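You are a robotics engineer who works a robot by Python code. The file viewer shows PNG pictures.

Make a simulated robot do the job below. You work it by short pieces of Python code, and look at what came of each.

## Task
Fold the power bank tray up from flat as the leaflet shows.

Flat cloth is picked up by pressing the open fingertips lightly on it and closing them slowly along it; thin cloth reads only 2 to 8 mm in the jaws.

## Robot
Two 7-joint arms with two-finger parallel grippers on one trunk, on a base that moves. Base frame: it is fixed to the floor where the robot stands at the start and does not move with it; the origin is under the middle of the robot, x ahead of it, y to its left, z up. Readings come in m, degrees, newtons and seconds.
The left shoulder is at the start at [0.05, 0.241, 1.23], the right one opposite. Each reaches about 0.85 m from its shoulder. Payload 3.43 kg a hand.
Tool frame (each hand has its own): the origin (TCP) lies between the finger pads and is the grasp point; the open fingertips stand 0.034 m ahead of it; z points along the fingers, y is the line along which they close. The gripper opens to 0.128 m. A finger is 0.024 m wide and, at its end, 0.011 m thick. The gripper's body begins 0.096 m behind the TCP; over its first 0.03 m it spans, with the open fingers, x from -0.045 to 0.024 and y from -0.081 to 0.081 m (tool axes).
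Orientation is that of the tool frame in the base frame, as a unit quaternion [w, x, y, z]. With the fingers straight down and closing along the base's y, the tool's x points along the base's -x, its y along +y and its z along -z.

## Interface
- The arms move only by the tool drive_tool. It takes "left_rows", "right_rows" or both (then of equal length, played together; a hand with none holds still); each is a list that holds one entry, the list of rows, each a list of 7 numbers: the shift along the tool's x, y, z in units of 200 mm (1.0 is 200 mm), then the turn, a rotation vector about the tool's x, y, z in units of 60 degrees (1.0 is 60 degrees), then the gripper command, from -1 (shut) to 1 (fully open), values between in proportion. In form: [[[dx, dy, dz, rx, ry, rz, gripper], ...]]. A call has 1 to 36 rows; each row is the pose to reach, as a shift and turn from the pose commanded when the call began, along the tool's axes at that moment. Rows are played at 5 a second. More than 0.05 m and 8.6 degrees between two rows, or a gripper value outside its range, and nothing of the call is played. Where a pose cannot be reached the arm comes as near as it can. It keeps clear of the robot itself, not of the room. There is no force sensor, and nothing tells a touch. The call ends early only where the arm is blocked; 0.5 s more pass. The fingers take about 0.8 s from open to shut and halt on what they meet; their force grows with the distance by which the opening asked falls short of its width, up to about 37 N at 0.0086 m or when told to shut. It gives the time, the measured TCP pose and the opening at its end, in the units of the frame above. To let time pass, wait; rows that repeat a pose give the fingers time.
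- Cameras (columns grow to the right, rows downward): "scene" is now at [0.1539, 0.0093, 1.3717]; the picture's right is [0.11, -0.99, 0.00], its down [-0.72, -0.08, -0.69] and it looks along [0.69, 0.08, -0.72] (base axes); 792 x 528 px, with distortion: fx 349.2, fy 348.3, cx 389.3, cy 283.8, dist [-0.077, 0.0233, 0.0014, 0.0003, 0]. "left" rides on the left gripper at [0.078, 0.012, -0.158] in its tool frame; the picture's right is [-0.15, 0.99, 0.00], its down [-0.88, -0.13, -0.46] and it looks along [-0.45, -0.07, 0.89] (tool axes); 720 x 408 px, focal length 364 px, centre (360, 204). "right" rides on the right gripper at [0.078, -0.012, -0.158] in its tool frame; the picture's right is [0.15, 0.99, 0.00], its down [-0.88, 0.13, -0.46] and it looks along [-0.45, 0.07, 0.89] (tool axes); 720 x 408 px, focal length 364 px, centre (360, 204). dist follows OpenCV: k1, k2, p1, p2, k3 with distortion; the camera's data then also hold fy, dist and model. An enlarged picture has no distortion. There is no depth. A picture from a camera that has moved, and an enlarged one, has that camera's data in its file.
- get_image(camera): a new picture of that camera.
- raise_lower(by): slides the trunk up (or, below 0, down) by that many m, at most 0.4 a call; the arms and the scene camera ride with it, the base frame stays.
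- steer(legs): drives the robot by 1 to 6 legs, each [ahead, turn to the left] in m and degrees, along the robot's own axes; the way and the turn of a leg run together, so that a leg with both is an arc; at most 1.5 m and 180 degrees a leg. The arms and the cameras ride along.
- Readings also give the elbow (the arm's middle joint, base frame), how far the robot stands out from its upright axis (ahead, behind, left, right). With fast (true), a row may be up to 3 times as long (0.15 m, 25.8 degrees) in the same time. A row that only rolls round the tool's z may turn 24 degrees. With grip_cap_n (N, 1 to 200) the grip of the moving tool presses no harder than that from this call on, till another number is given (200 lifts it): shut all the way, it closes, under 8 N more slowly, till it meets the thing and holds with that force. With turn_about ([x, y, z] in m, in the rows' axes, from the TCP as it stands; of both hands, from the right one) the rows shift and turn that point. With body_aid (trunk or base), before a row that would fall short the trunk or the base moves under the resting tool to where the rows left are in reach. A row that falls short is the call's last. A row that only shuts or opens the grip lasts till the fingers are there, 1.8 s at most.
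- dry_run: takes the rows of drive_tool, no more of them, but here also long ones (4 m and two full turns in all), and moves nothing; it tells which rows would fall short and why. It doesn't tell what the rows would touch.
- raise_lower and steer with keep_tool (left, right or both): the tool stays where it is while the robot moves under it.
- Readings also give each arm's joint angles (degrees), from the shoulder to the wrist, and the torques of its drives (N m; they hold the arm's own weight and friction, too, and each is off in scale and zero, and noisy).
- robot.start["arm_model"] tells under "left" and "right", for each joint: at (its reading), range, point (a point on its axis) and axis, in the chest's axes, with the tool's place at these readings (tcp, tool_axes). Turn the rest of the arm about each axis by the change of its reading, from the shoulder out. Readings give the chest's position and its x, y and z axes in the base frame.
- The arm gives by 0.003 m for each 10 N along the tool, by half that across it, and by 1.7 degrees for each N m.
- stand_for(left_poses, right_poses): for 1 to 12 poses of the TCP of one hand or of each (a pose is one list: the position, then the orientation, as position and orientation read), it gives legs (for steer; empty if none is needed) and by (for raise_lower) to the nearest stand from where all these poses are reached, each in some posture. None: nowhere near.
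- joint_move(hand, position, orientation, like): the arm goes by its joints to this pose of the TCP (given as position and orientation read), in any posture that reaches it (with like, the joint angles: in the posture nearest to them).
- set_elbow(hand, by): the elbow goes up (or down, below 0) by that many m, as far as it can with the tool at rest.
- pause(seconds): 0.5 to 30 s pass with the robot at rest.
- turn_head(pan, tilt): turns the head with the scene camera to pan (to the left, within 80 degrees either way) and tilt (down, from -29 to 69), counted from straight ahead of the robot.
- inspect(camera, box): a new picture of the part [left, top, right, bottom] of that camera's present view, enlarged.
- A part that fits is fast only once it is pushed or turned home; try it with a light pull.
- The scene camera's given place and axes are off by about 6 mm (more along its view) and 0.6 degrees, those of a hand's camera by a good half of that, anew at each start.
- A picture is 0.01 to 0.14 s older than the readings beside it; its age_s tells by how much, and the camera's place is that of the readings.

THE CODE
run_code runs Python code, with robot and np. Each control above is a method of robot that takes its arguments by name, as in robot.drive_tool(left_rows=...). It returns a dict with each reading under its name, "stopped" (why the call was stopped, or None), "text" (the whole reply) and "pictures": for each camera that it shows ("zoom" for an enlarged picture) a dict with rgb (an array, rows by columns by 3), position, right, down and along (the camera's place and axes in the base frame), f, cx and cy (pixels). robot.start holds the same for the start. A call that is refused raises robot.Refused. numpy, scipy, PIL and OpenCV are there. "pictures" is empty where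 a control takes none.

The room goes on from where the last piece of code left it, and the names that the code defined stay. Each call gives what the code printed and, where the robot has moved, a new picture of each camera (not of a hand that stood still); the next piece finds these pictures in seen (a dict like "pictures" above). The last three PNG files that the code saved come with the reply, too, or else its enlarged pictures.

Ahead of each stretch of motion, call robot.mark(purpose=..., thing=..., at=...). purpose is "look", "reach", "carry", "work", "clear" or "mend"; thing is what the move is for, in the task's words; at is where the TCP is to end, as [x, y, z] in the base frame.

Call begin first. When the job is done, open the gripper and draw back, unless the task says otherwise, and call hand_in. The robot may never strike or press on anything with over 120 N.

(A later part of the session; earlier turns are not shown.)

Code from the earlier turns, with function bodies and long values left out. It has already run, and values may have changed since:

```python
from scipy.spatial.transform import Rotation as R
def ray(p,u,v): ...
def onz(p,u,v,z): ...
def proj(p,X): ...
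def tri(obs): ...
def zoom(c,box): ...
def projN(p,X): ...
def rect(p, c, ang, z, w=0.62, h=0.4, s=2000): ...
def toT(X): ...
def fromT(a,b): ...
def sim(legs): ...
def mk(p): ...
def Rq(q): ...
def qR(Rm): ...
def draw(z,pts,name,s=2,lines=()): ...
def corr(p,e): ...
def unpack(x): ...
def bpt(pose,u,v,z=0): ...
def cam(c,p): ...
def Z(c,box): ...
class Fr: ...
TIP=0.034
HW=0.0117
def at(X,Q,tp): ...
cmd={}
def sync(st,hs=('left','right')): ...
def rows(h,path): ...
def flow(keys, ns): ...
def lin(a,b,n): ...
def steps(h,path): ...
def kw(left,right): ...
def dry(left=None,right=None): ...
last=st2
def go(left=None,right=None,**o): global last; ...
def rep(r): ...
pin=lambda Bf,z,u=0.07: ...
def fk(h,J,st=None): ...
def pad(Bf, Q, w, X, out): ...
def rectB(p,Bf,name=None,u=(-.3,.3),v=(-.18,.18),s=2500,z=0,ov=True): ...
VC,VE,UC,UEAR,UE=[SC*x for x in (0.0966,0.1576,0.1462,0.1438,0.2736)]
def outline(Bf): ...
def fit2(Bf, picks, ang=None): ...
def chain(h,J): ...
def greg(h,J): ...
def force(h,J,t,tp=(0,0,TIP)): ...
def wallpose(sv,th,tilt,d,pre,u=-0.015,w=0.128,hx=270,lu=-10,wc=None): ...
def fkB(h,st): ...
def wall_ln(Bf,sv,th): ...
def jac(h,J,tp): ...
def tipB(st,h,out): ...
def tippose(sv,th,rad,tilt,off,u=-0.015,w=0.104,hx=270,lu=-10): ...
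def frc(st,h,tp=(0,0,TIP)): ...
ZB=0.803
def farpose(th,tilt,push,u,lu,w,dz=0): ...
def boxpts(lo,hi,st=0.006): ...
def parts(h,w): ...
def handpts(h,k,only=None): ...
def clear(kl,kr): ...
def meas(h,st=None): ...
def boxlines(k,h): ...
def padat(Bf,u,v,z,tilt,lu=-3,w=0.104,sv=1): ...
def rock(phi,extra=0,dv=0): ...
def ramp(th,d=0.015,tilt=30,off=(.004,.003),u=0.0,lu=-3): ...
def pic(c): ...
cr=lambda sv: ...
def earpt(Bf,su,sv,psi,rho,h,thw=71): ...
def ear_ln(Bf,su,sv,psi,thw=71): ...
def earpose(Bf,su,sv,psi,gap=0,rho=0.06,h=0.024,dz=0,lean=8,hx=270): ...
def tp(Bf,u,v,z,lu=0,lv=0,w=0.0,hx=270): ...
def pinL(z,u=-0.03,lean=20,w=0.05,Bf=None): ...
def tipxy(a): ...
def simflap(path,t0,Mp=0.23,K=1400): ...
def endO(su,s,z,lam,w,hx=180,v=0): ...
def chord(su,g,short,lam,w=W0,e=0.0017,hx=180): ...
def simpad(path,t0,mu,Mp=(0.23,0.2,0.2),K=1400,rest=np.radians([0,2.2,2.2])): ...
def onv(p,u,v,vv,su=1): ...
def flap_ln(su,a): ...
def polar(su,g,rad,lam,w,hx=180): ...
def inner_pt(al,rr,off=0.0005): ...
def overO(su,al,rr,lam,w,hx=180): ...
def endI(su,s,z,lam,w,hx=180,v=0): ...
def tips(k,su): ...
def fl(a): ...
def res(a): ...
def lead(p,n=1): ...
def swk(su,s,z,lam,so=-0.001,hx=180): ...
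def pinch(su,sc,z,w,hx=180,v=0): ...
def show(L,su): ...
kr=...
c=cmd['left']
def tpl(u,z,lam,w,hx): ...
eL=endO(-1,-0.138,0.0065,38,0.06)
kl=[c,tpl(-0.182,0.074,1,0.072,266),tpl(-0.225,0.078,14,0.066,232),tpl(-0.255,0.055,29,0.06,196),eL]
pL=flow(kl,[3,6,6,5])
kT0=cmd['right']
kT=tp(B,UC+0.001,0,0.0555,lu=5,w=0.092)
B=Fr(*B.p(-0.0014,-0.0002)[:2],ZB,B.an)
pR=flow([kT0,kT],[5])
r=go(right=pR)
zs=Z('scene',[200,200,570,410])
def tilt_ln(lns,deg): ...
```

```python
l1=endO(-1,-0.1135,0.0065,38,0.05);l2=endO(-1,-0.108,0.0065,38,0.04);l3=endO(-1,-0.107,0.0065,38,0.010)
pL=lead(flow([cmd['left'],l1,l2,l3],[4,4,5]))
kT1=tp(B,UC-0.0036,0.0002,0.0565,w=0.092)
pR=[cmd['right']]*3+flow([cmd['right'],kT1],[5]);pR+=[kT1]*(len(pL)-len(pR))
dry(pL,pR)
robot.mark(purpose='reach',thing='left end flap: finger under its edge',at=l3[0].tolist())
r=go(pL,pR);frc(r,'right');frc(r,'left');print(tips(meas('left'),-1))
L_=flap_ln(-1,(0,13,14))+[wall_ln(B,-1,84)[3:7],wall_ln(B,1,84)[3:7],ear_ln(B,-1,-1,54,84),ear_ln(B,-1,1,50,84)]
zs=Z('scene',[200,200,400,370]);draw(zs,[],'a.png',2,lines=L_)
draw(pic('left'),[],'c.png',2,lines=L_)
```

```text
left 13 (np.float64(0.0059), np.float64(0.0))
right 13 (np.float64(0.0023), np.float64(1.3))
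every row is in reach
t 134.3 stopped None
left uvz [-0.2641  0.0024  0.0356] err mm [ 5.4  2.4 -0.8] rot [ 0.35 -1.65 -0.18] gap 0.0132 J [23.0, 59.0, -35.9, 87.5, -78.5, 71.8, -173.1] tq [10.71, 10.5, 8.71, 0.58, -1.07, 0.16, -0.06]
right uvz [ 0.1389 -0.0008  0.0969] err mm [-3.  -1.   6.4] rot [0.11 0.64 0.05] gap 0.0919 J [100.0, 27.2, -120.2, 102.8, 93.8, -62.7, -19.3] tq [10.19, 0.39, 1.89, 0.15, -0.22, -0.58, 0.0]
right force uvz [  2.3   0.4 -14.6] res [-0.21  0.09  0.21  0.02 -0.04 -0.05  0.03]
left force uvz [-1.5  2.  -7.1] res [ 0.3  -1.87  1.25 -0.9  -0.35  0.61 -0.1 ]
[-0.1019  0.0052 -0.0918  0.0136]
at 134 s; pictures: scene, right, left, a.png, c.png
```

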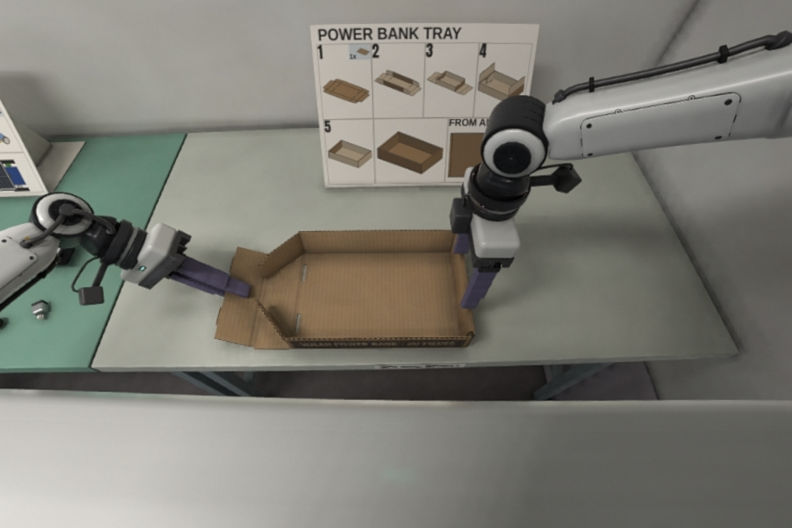

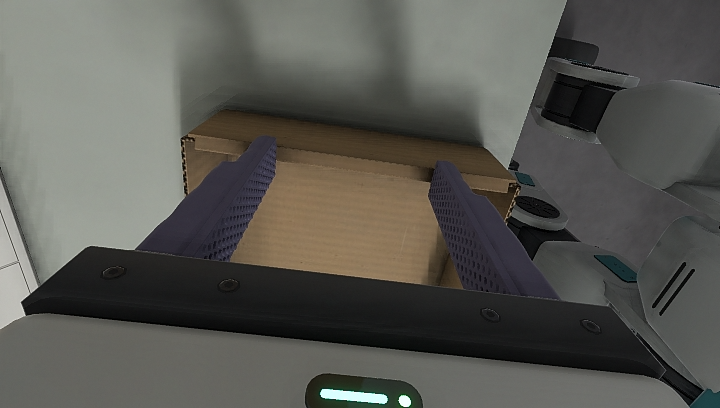

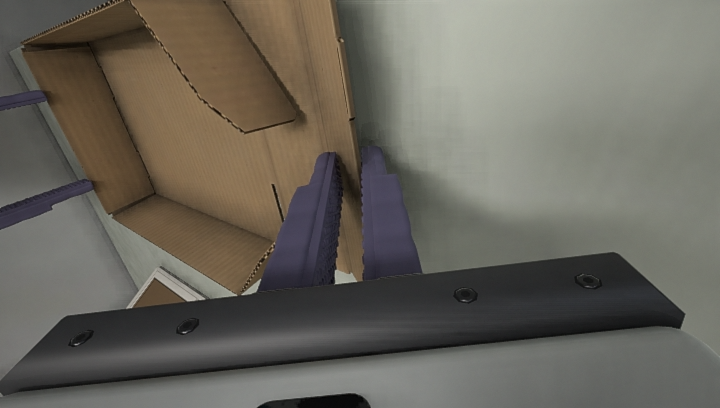

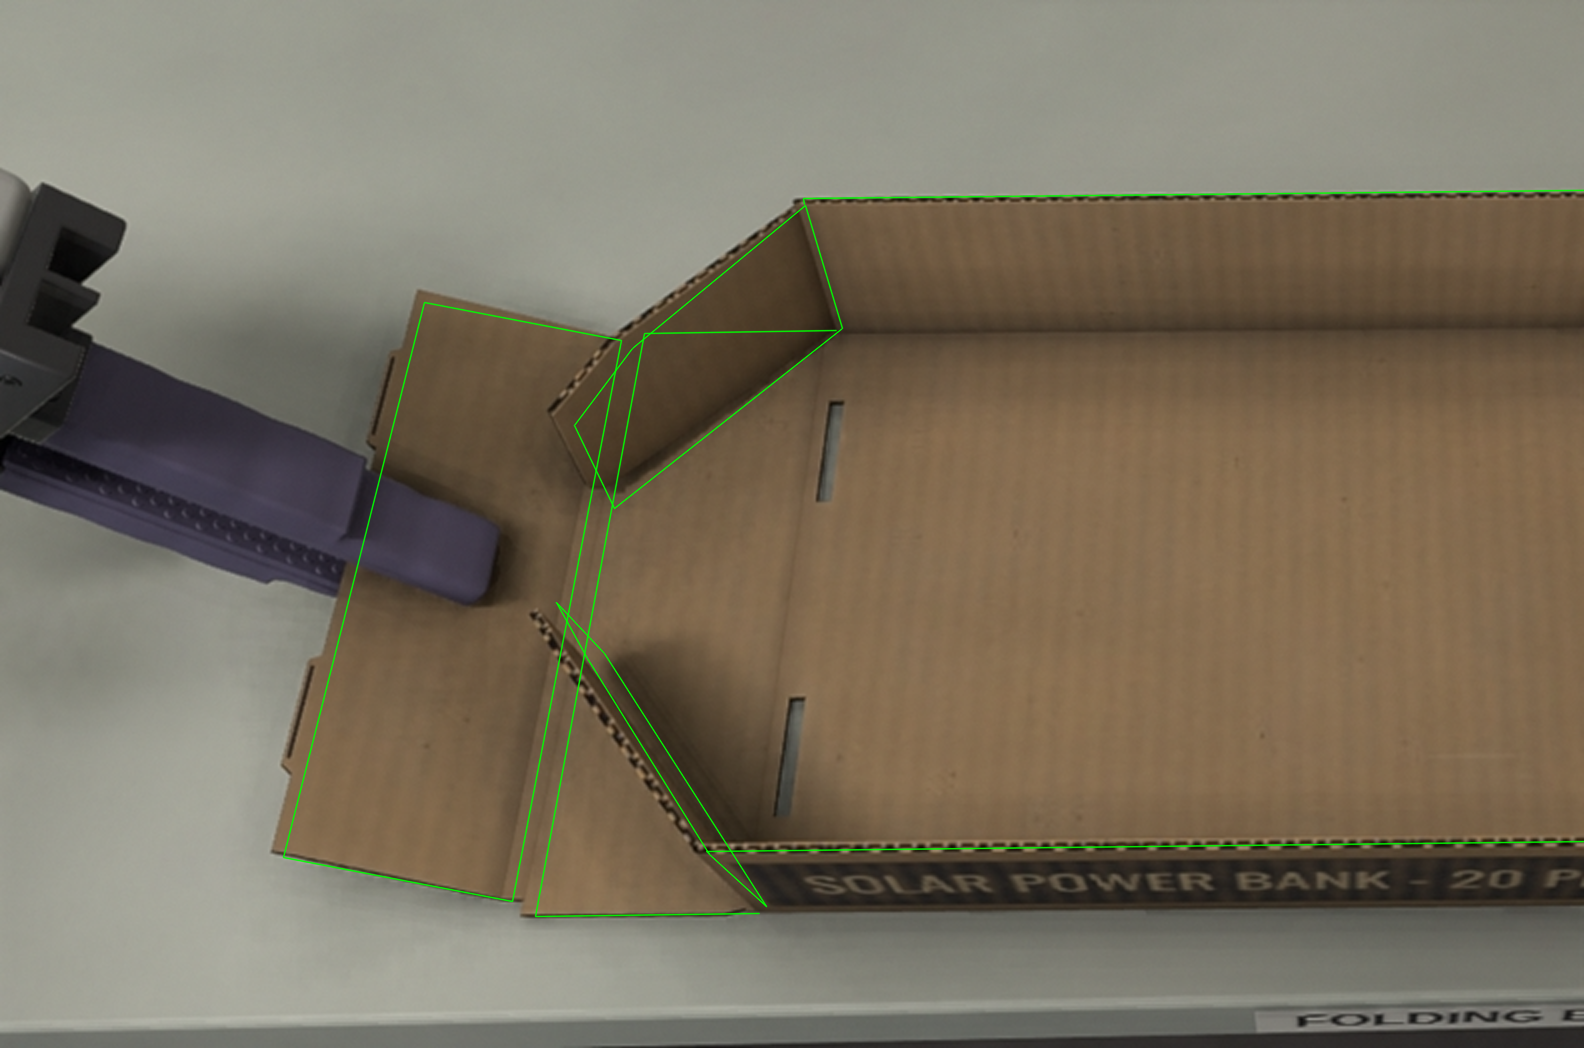

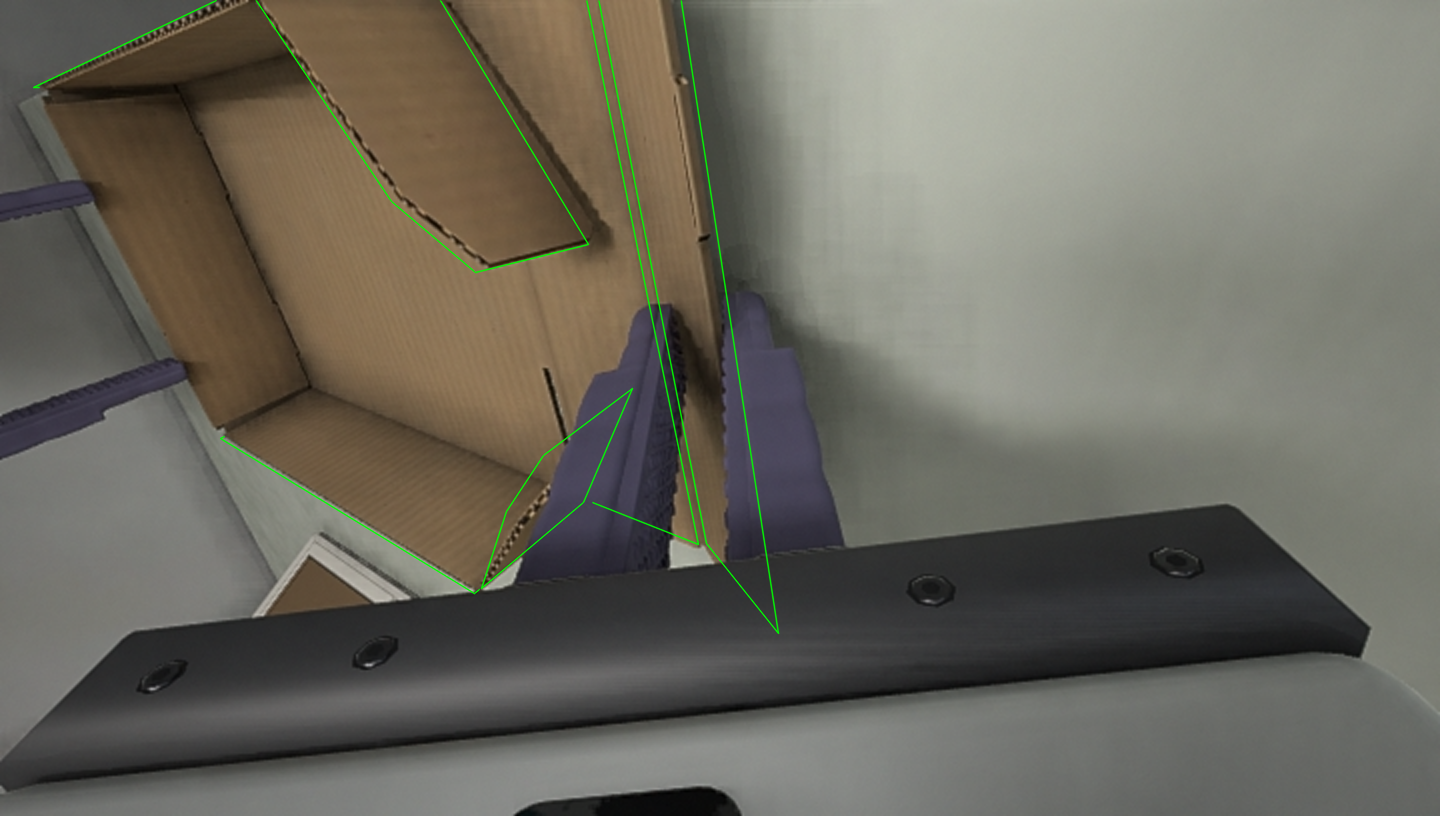

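```python
B=Fr(*B.p(-0.0012,0)[:2],ZB,B.an)
def rs(s,z,lam,w): return tp(B,-UC+s,0,z,lu=lam,w=w)
def pinR(s,z,lam,w):
    Q=B.q(270,lu=lam);return (at(B.p(-UC+s,0,z),Q,[HW,0,TIP]),Q,w)
kr=[cmd['right'],tp(B,UC-0.008,0,0.080,lu=1,w=0.09),tp(B,0.0,0,0.095,lu=10,w=0.085),rs(-0.045,0.086,18,0.08),rs(-0.071,0.067,20,0.08),rs(-0.076,0.045,20,0.08)]
p1=flow(kr,[3,5,6,3,3])
ks=[kr[-1],rs(-0.045,0.032,22,0.07),rs(0.0,0.021,25,0.046),rs(0.036,0.013,28,0.031),pinR(0.068,0.003,28,0.030),pinR(0.0685,-0.009,28,0.030)]
p2=flow(ks,[3,4,4,3,3])
print([clear(meas('left'),k) for k in p1[-8:]+p2[:4]])
print([np.round(B.inv(k[0]+k[1].apply([HW,0,TIP]))+[UC,0,0],3).tolist() for k in p1[-8:]+p2])
dry(right=p1);dry(right=p1[::2]+p2)
```

```text
[(0.0826, 'f2', 'f2'), (0.0642, 'f2', 'f2'), (0.054, 'f2', 'f2'), (0.0446, 'f2', 'f2'), (0.0374, 'f2', 'f2'), (0.0327, 'f2', 'f2'), (0.029, 'f2', 'f2'), (0.0273, 'f2', 'f2'), (0.0277, 'f2', 'f2'), (0.0294, 'f2', 'f2'), (0.0327, 'f2', 'f2'), (0.0391, 'f2', 'f2')]
[[-0.01, -0.0, 0.085], [-0.034, -0.0, 0.082], [-0.044, 0.0, 0.077], [-0.053, 0.0, 0.07], [-0.06, -0.0, 0.063], [-0.062, -0.0, 0.055], [-0.064, 0.0, 0.046], [-0.065, -0.0, 0.041], [-0.058, -0.0, 0.038], [-0.046, -0.0, 0.032], [-0.034, -0.0, 0.028], [-0.023, 0.0, 0.024], [-0.012, -0.0, 0.022], [-0.0, 0.0, 0.019], [0.011, 0.0, 0.016], [0.02, -0.0, 0.014], [0.029, 0.0, 0.012], [0.038, 0.0, 0.009], [0.046, 0.0, 0.008], [0.055, -0.0, 0.006], [0.063, 0.0, 0.005], [0.068, 0.0, 0.003], [0.068, 0.0, -0.001], [0.068, -0.0, -0.006], [0.069, -0.0, -0.009]]
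right 20 (np.float64(0.0347), np.float64(2.0))
right hand would fall short: row 18, 19, 20 (row 18: the arm would meet the robot's body; short by 0.006 m and 0.0 degrees; the last pose is in reach with the trunk moved by -0.05 m; with body_aid the robot looks for a place from which the rows are in reach)
right 27 (np.float64(0.0688), np.float64(4.1))
right hand would fall short: row 10 (row 10: the arm would meet the robot's body; short by 0.014 m and 0.0 degrees; another posture of the arm reaches the last pose; with body_aid the robot looks for a place from which the rows are in reach)
at 134 s; pictures: scene
```

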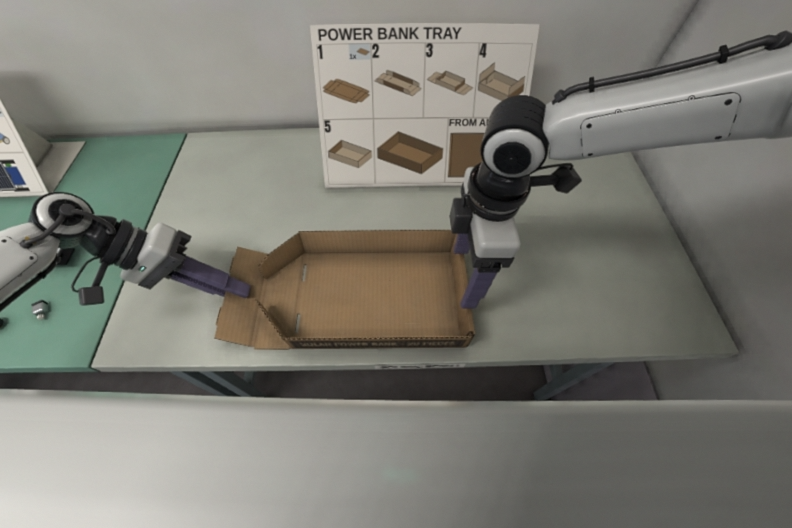

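```python
def rl(s,z,lam,w,lv=0):  # leading tip corner at (s,z)
    Q=B.q(270,lu=lam,lv=lv);return (at(B.p(-UC+s,0,z),Q,[HW,0,TIP]),Q,w)
def mk(lam,lv=0):
    t=np.tan(np.radians(lam))
    kr=[cmd['right'],tp(B,UC-0.008,0,0.080,lu=2,w=0.09),tp(B,0.0,0,0.095,lu=lam*.6,lv=lv*.6,w=0.085),rl(-0.035,0.078,lam,0.08,lv),rl(-0.056,0.064,lam,0.08,lv),rl(-0.058-0.014*t,0.042,lam,0.08,lv)]
    return kr,flow(kr,[3,5,6,3,3])
for lam,lv in ((26,0),(30,0),(35,0),(26,5),(26,-5)):
    print(lam,lv);dry(right=mk(lam,lv)[1])
```

```text
26 0
right 20 (np.float64(0.0349), np.float64(3.0))
every row is in reach
30 0
right 20 (np.float64(0.0347), np.float64(3.6))
every row is in reach
35 0
right 20 (np.float64(0.0344), np.float64(4.3))
every row is in reach
26 5
right 20 (np.float64(0.0349), np.float64(3.1))
every row is in reach
26 -5
right 20 (np.float64(0.0349), np.float64(3.1))
every row is in reach
at 134 s; pictures: scene
```

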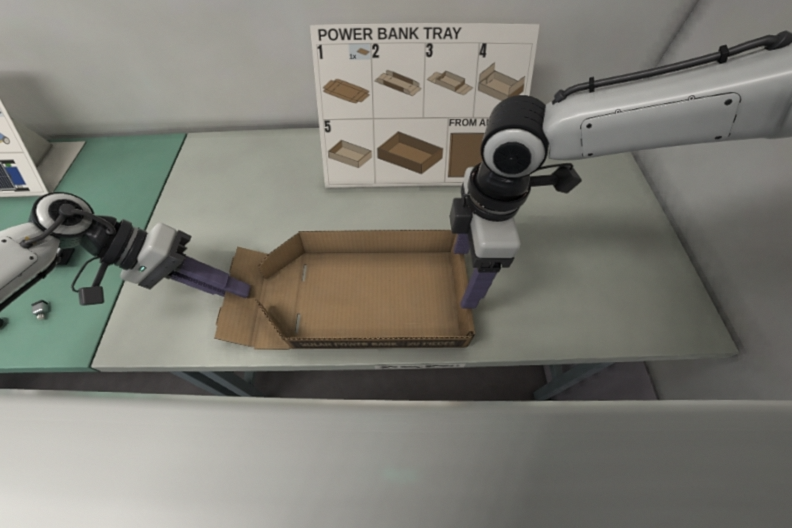

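```python
kr,p1=mk(28)
dry(right=p1)
robot.mark(purpose='reach',thing='both left ears',at=p1[-1][0].tolist())
r=go(right=p1);frc(r,'right');frc(r,'left')
L_=flap_ln(-1,(0,15,15))+[wall_ln(B,-1,84)[3:7],wall_ln(B,1,84)[3:7],ear_ln(B,-1,-1,52,84),ear_ln(B,-1,1,47,84)]
zs=Z('scene',[200,200,400,370]);draw(zs,[],'a.png',2,lines=L_)
draw(pic('right'),[],'c.png',2,lines=L_)
draw(Z('scene',[425,215,505,360]),[],'b.png',1.5)
```

```text
right 20 (np.float64(0.0348), np.float64(3.3))
every row is in reach
t 138.8 stopped None
left uvz [-0.267   0.0021  0.0361] err mm [ 1.3  2.1 -0.3] rot [ 0.18 -0.88 -0.04] gap 0.0126 J [23.1, 59.1, -36.0, 87.1, -78.9, 71.9, -173.3] tq [10.61, 7.18, 7.01, 2.36, -0.44, -0.09, -0.04]
right uvz [-0.2063 -0.001   0.0797] err mm [-1.  -1.   2.2] rot [0.22 0.53 0.44] gap 0.081 J [80.6, -12.3, -106.4, 63.9, 97.0, -45.8, -18.8] tq [12.79, -0.25, 3.74, -0.19, -0.11, -0.19, 0.15]
right force uvz [-0.8  1.7 -9.4] res [-0.43  0.39  0.28 -0.28  0.21  0.03  0.18]
left force uvz [  4.8   2.7 -10. ] res [ 0.95 -1.77  0.78 -0.57 -0.49  0.63 -0.08]
at 139 s; pictures: scene, right, left, a.png, c.png, b.png
```

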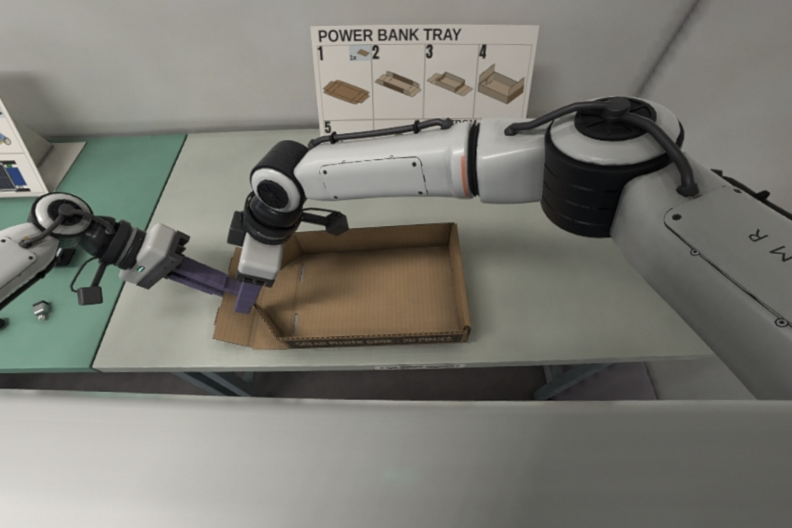

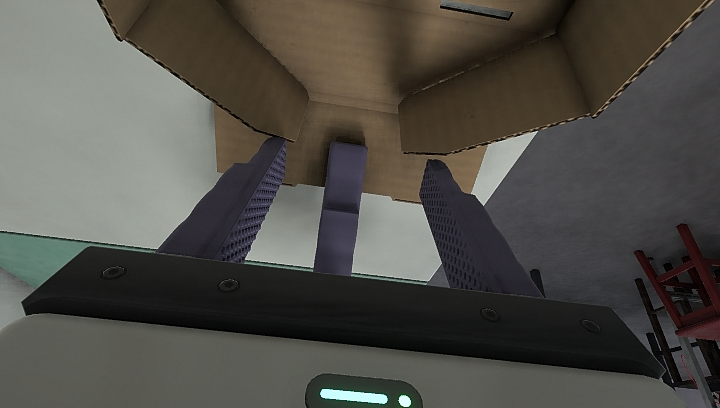

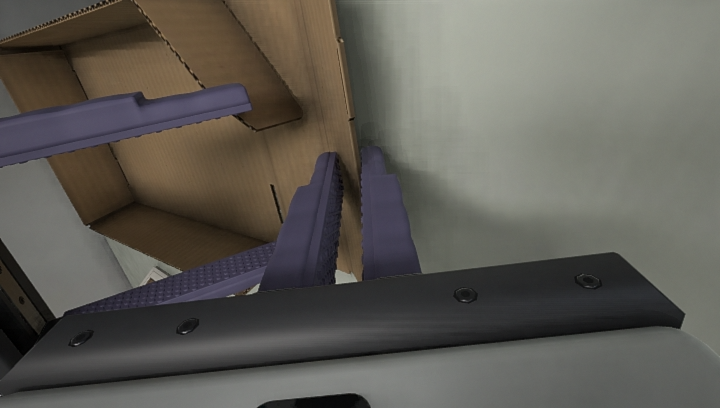

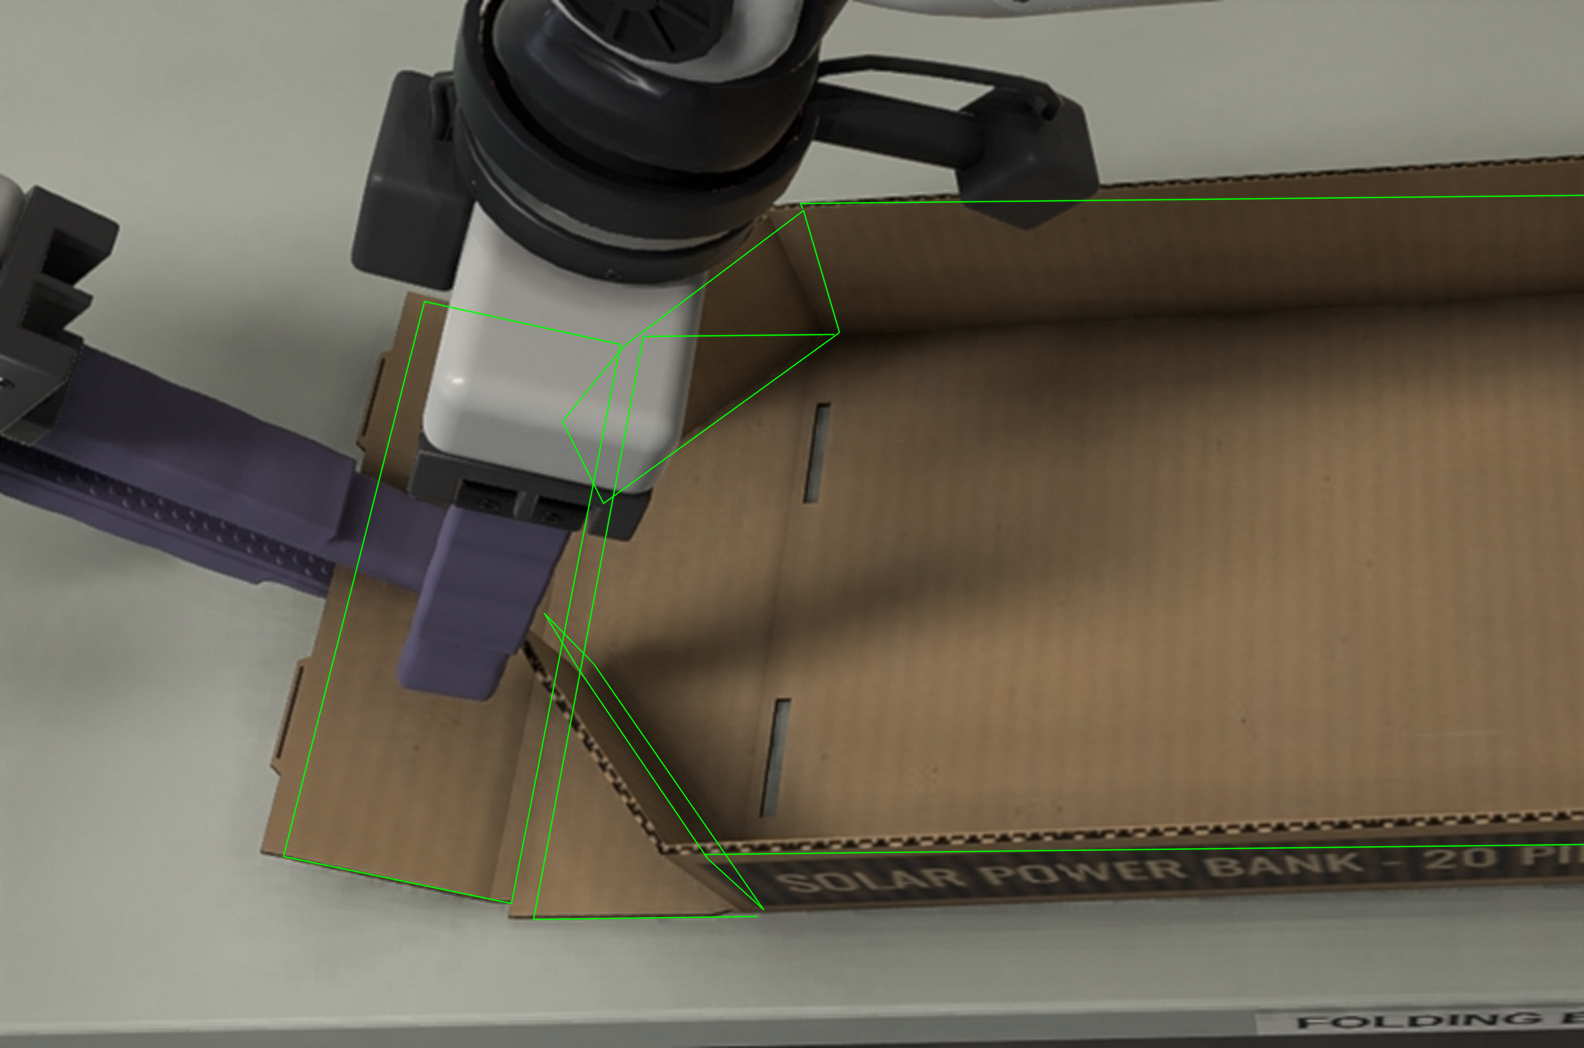

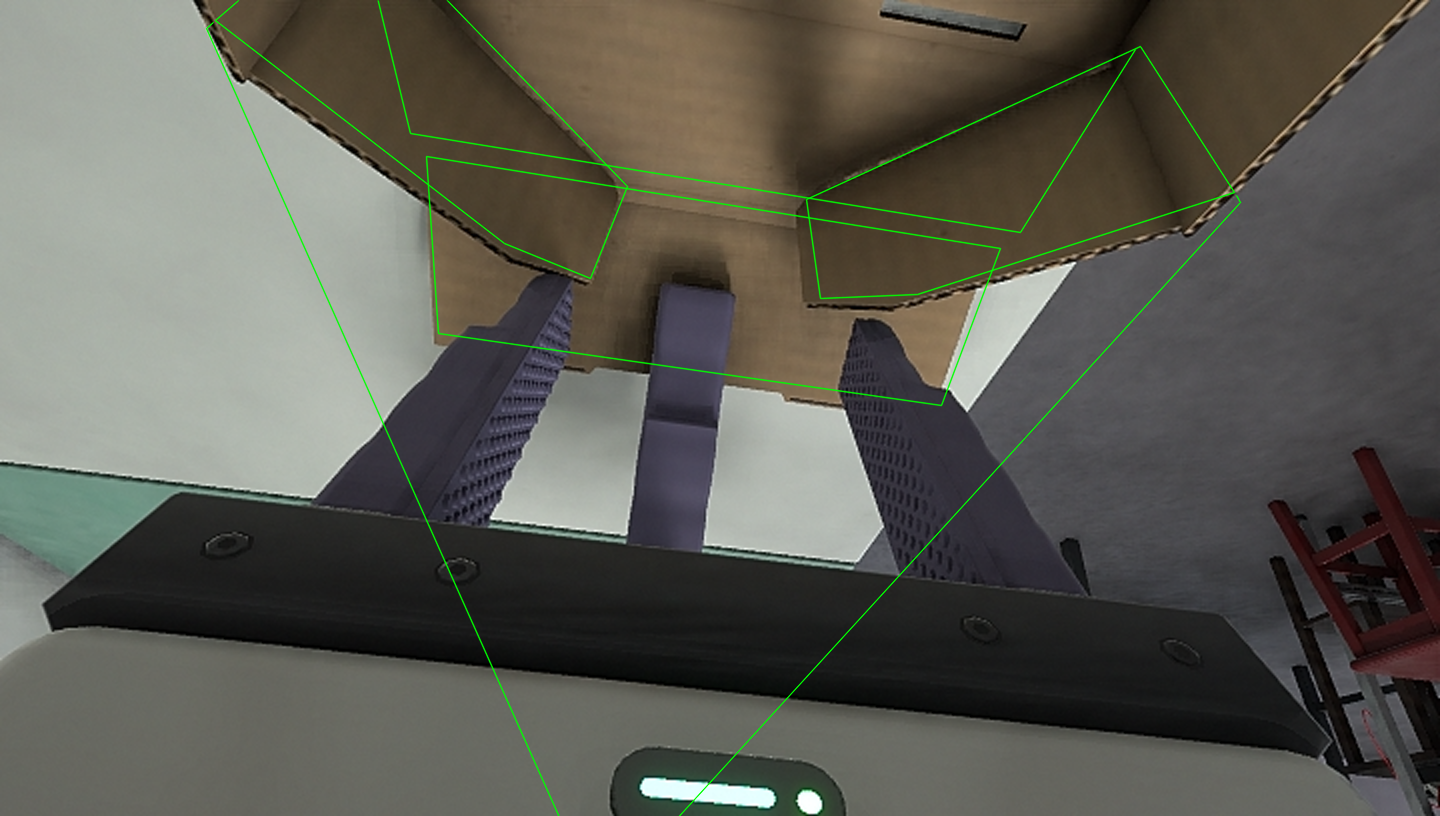

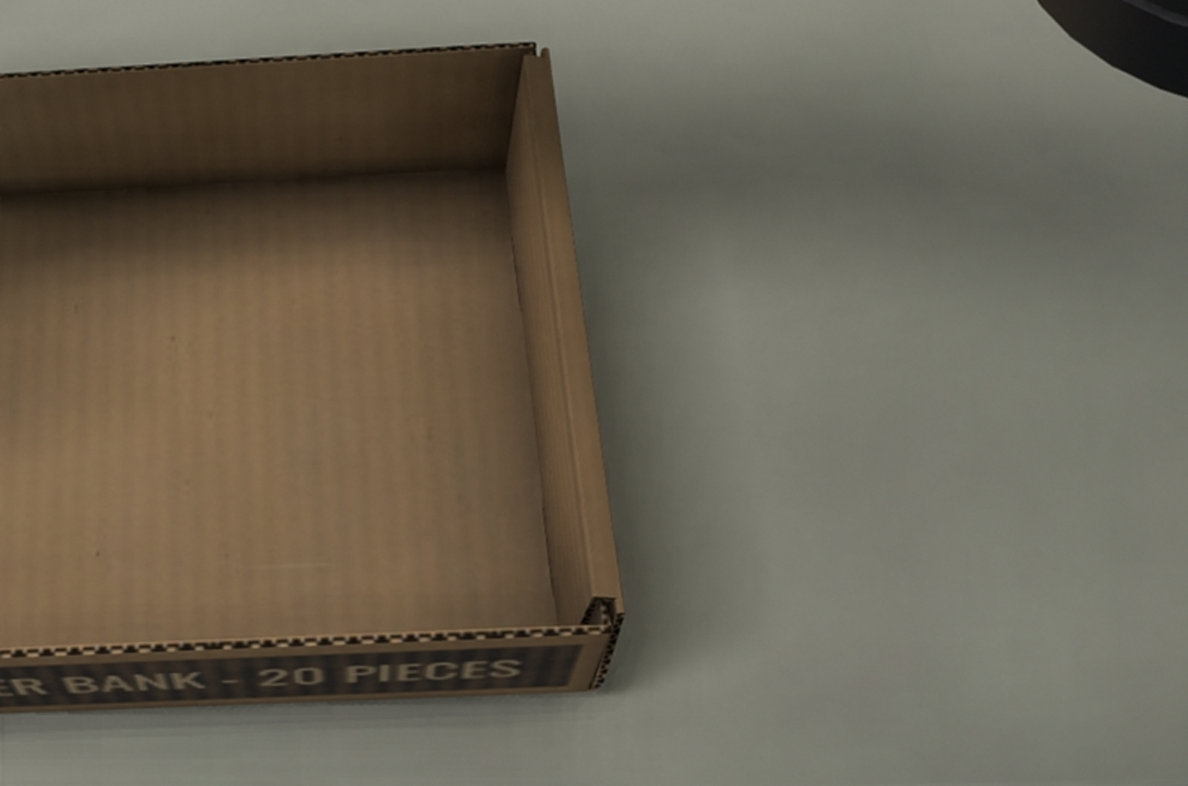

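```python
zr=Z('right',[230,90,330,180]);draw(zr,[],'a.png',1.5)
zr2=Z('right',[380,110,480,200]);draw(zr2,[],'b.png',1.5)
draw(Z('left',[150,40,400,300]),[],'c.png',2)
```

```text
at 139 s; pictures: a.png, b.png, c.png
```

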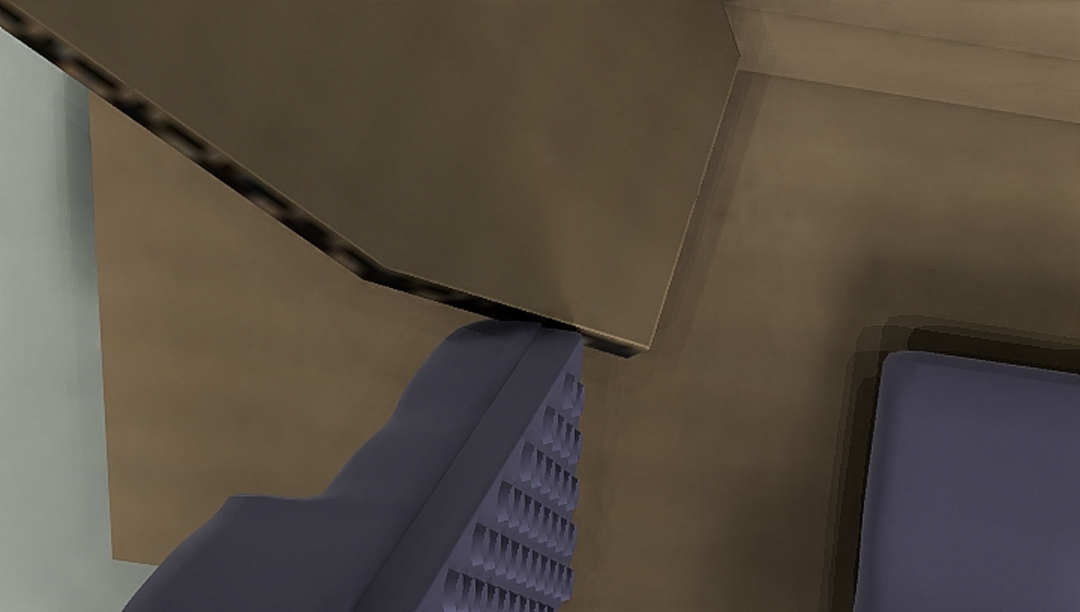

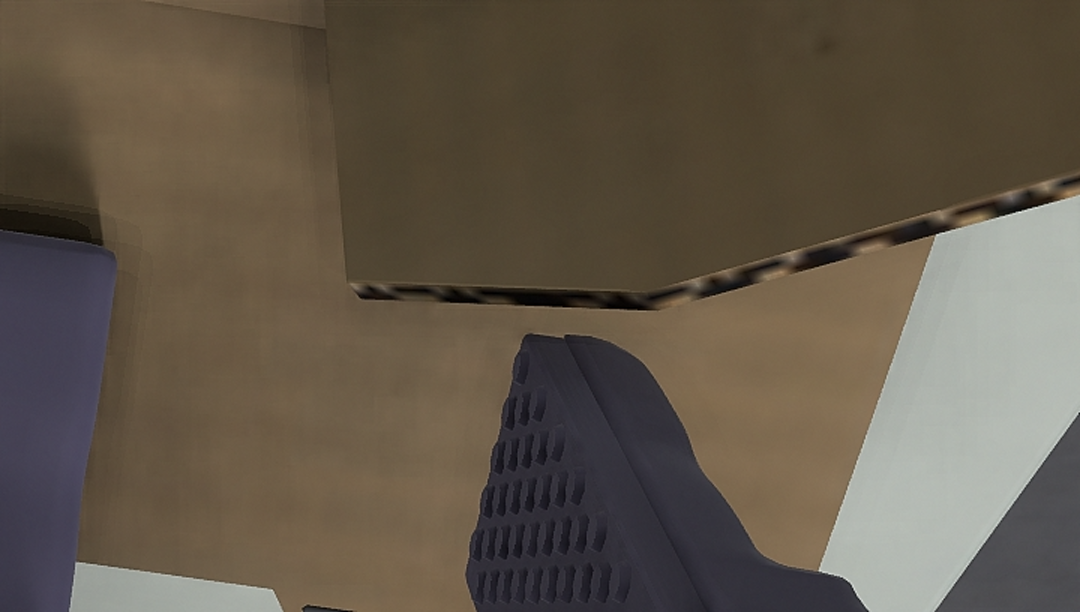

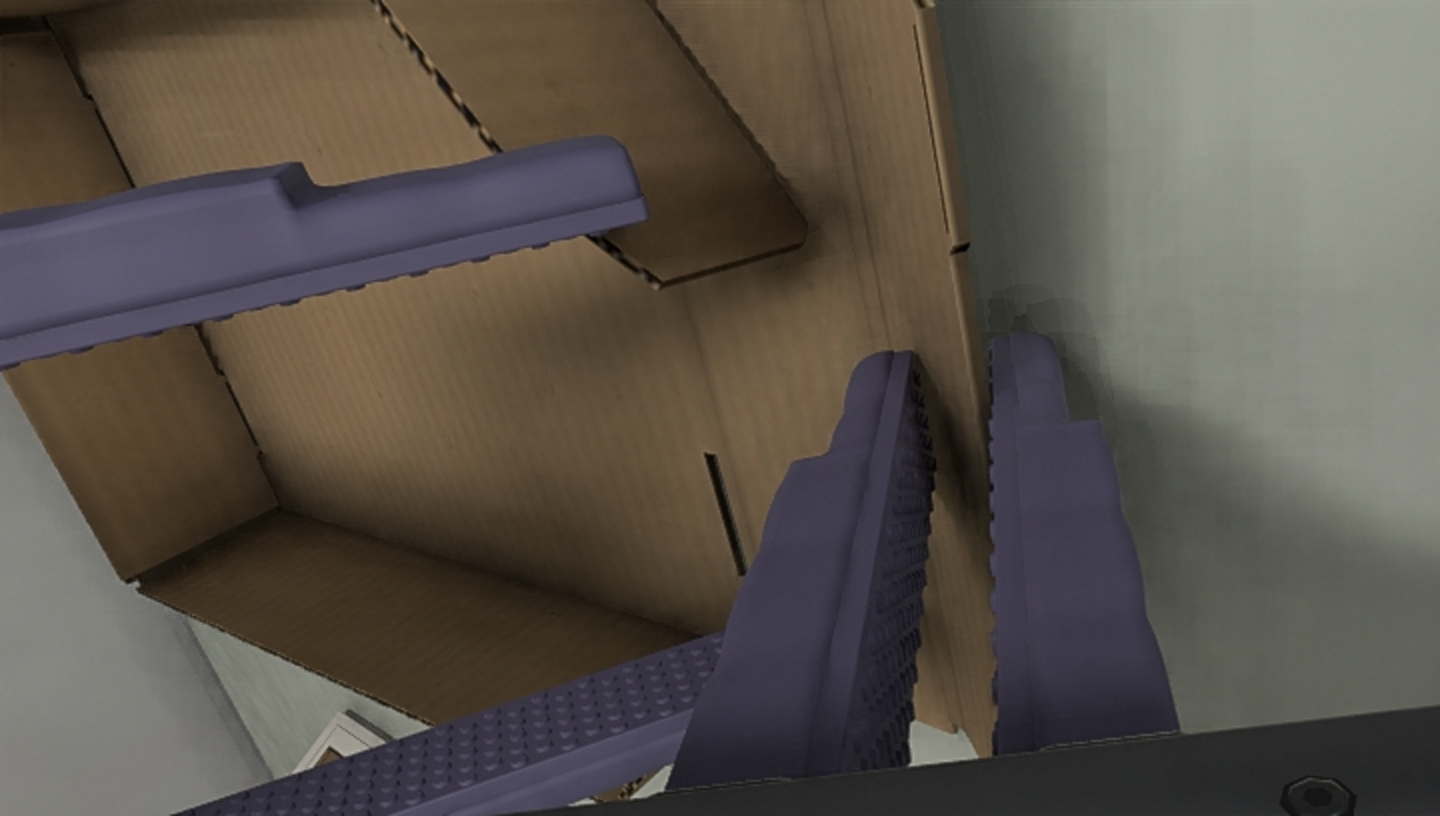

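```python
B=Fr(*B.p(-0.0035,0)[:2],ZB,B.an)
ka=rl(-0.062,0.054,28,0.082);kb=rl(-0.063,0.052,28,0.11);kc=rl(-0.062,0.036,28,0.11)
p0=lead(flow([cmd['right'],ka,kb,kc],[2,2,2]));p0[0]=(p0[0][0],p0[0][1],0.08)
ks=[kc,rl(-0.034,0.026,28,0.088),rl(0.010,0.016,28,0.05),rl(0.046,0.008,28,0.031),rl(0.068,0.003,28,0.030),rl(0.0685,-0.009,28,0.030)]
p2=lead(flow(ks,[3,4,4,3,3]))
dry(right=p0+p2)
```

```text
right 23 (np.float64(0.0115), np.float64(0.0))
every row is in reach
at 139 s; pictures: scene
```

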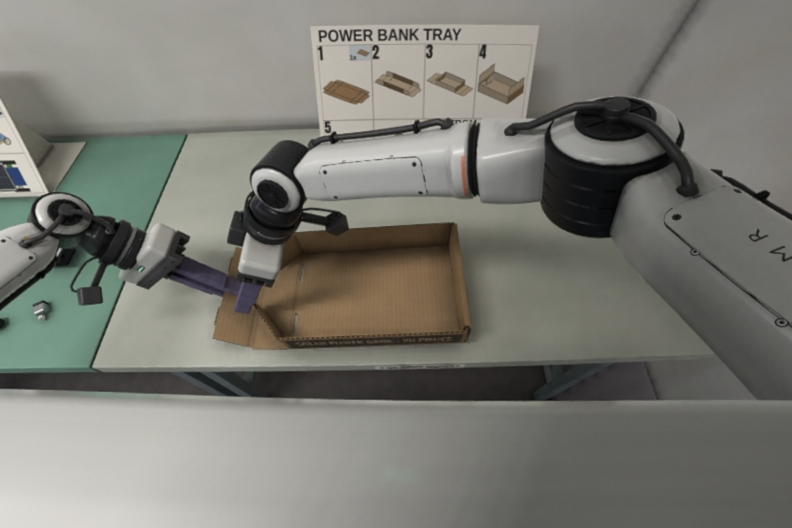

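```python
p2=lead(flow([kc,rl(-0.034,0.026,28,0.088),rl(0.010,0.016,28,0.052),rl(0.050,0.006,28,0.032)],[3,4,5]))
robot.mark(purpose='work',thing='both left ears: fold them in',at=p2[-1][0].tolist())
r=go(right=p0+p2);frc(r,'right');frc(r,'left')
L_=flap_ln(-1,(0,15,15))+[wall_ln(B,-1,85)[3:7],wall_ln(B,1,85)[3:7],ear_ln(B,-1,-1,130,85),ear_ln(B,-1,1,130,85)]
zs=Z('scene',[200,200,400,370]);draw(zs,[],'a.png',2,lines=L_)
draw(pic('right'),[],'c.png',2,lines=L_)
```

```text
t 143.5 stopped None
left uvz [-0.264   0.0029  0.0364] err mm [0.9 2.9 0. ] rot [ 0.27 -0.79  0.11] gap 0.0125 J [23.2, 59.5, -35.8, 87.7, -78.7, 72.1, -172.8] tq [9.72, 6.84, 6.5, 2.64, -0.34, -0.18, 0.04]
right uvz [-0.0883  0.0004  0.0414] err mm [ 1.6  0.4 -0.1] rot [ 0.02  0.05 -0.03] gap 0.0345 J [82.0, 6.3, -112.9, 82.6, 93.8, -38.5, -18.2] tq [15.47, -2.41, 7.79, 0.11, 0.28, 0.86, 0.03]
right force uvz [-4.2  1.4 -4. ] res [-0.2  -0.63  0.5  -0.87  0.22 -0.33  0.06]
left force uvz [  6.    2.7 -11.3] res [ 0.6  -1.49  0.79 -0.42 -0.41  0.52  0.  ]
at 144 s; pictures: scene, right, a.png, c.png
```

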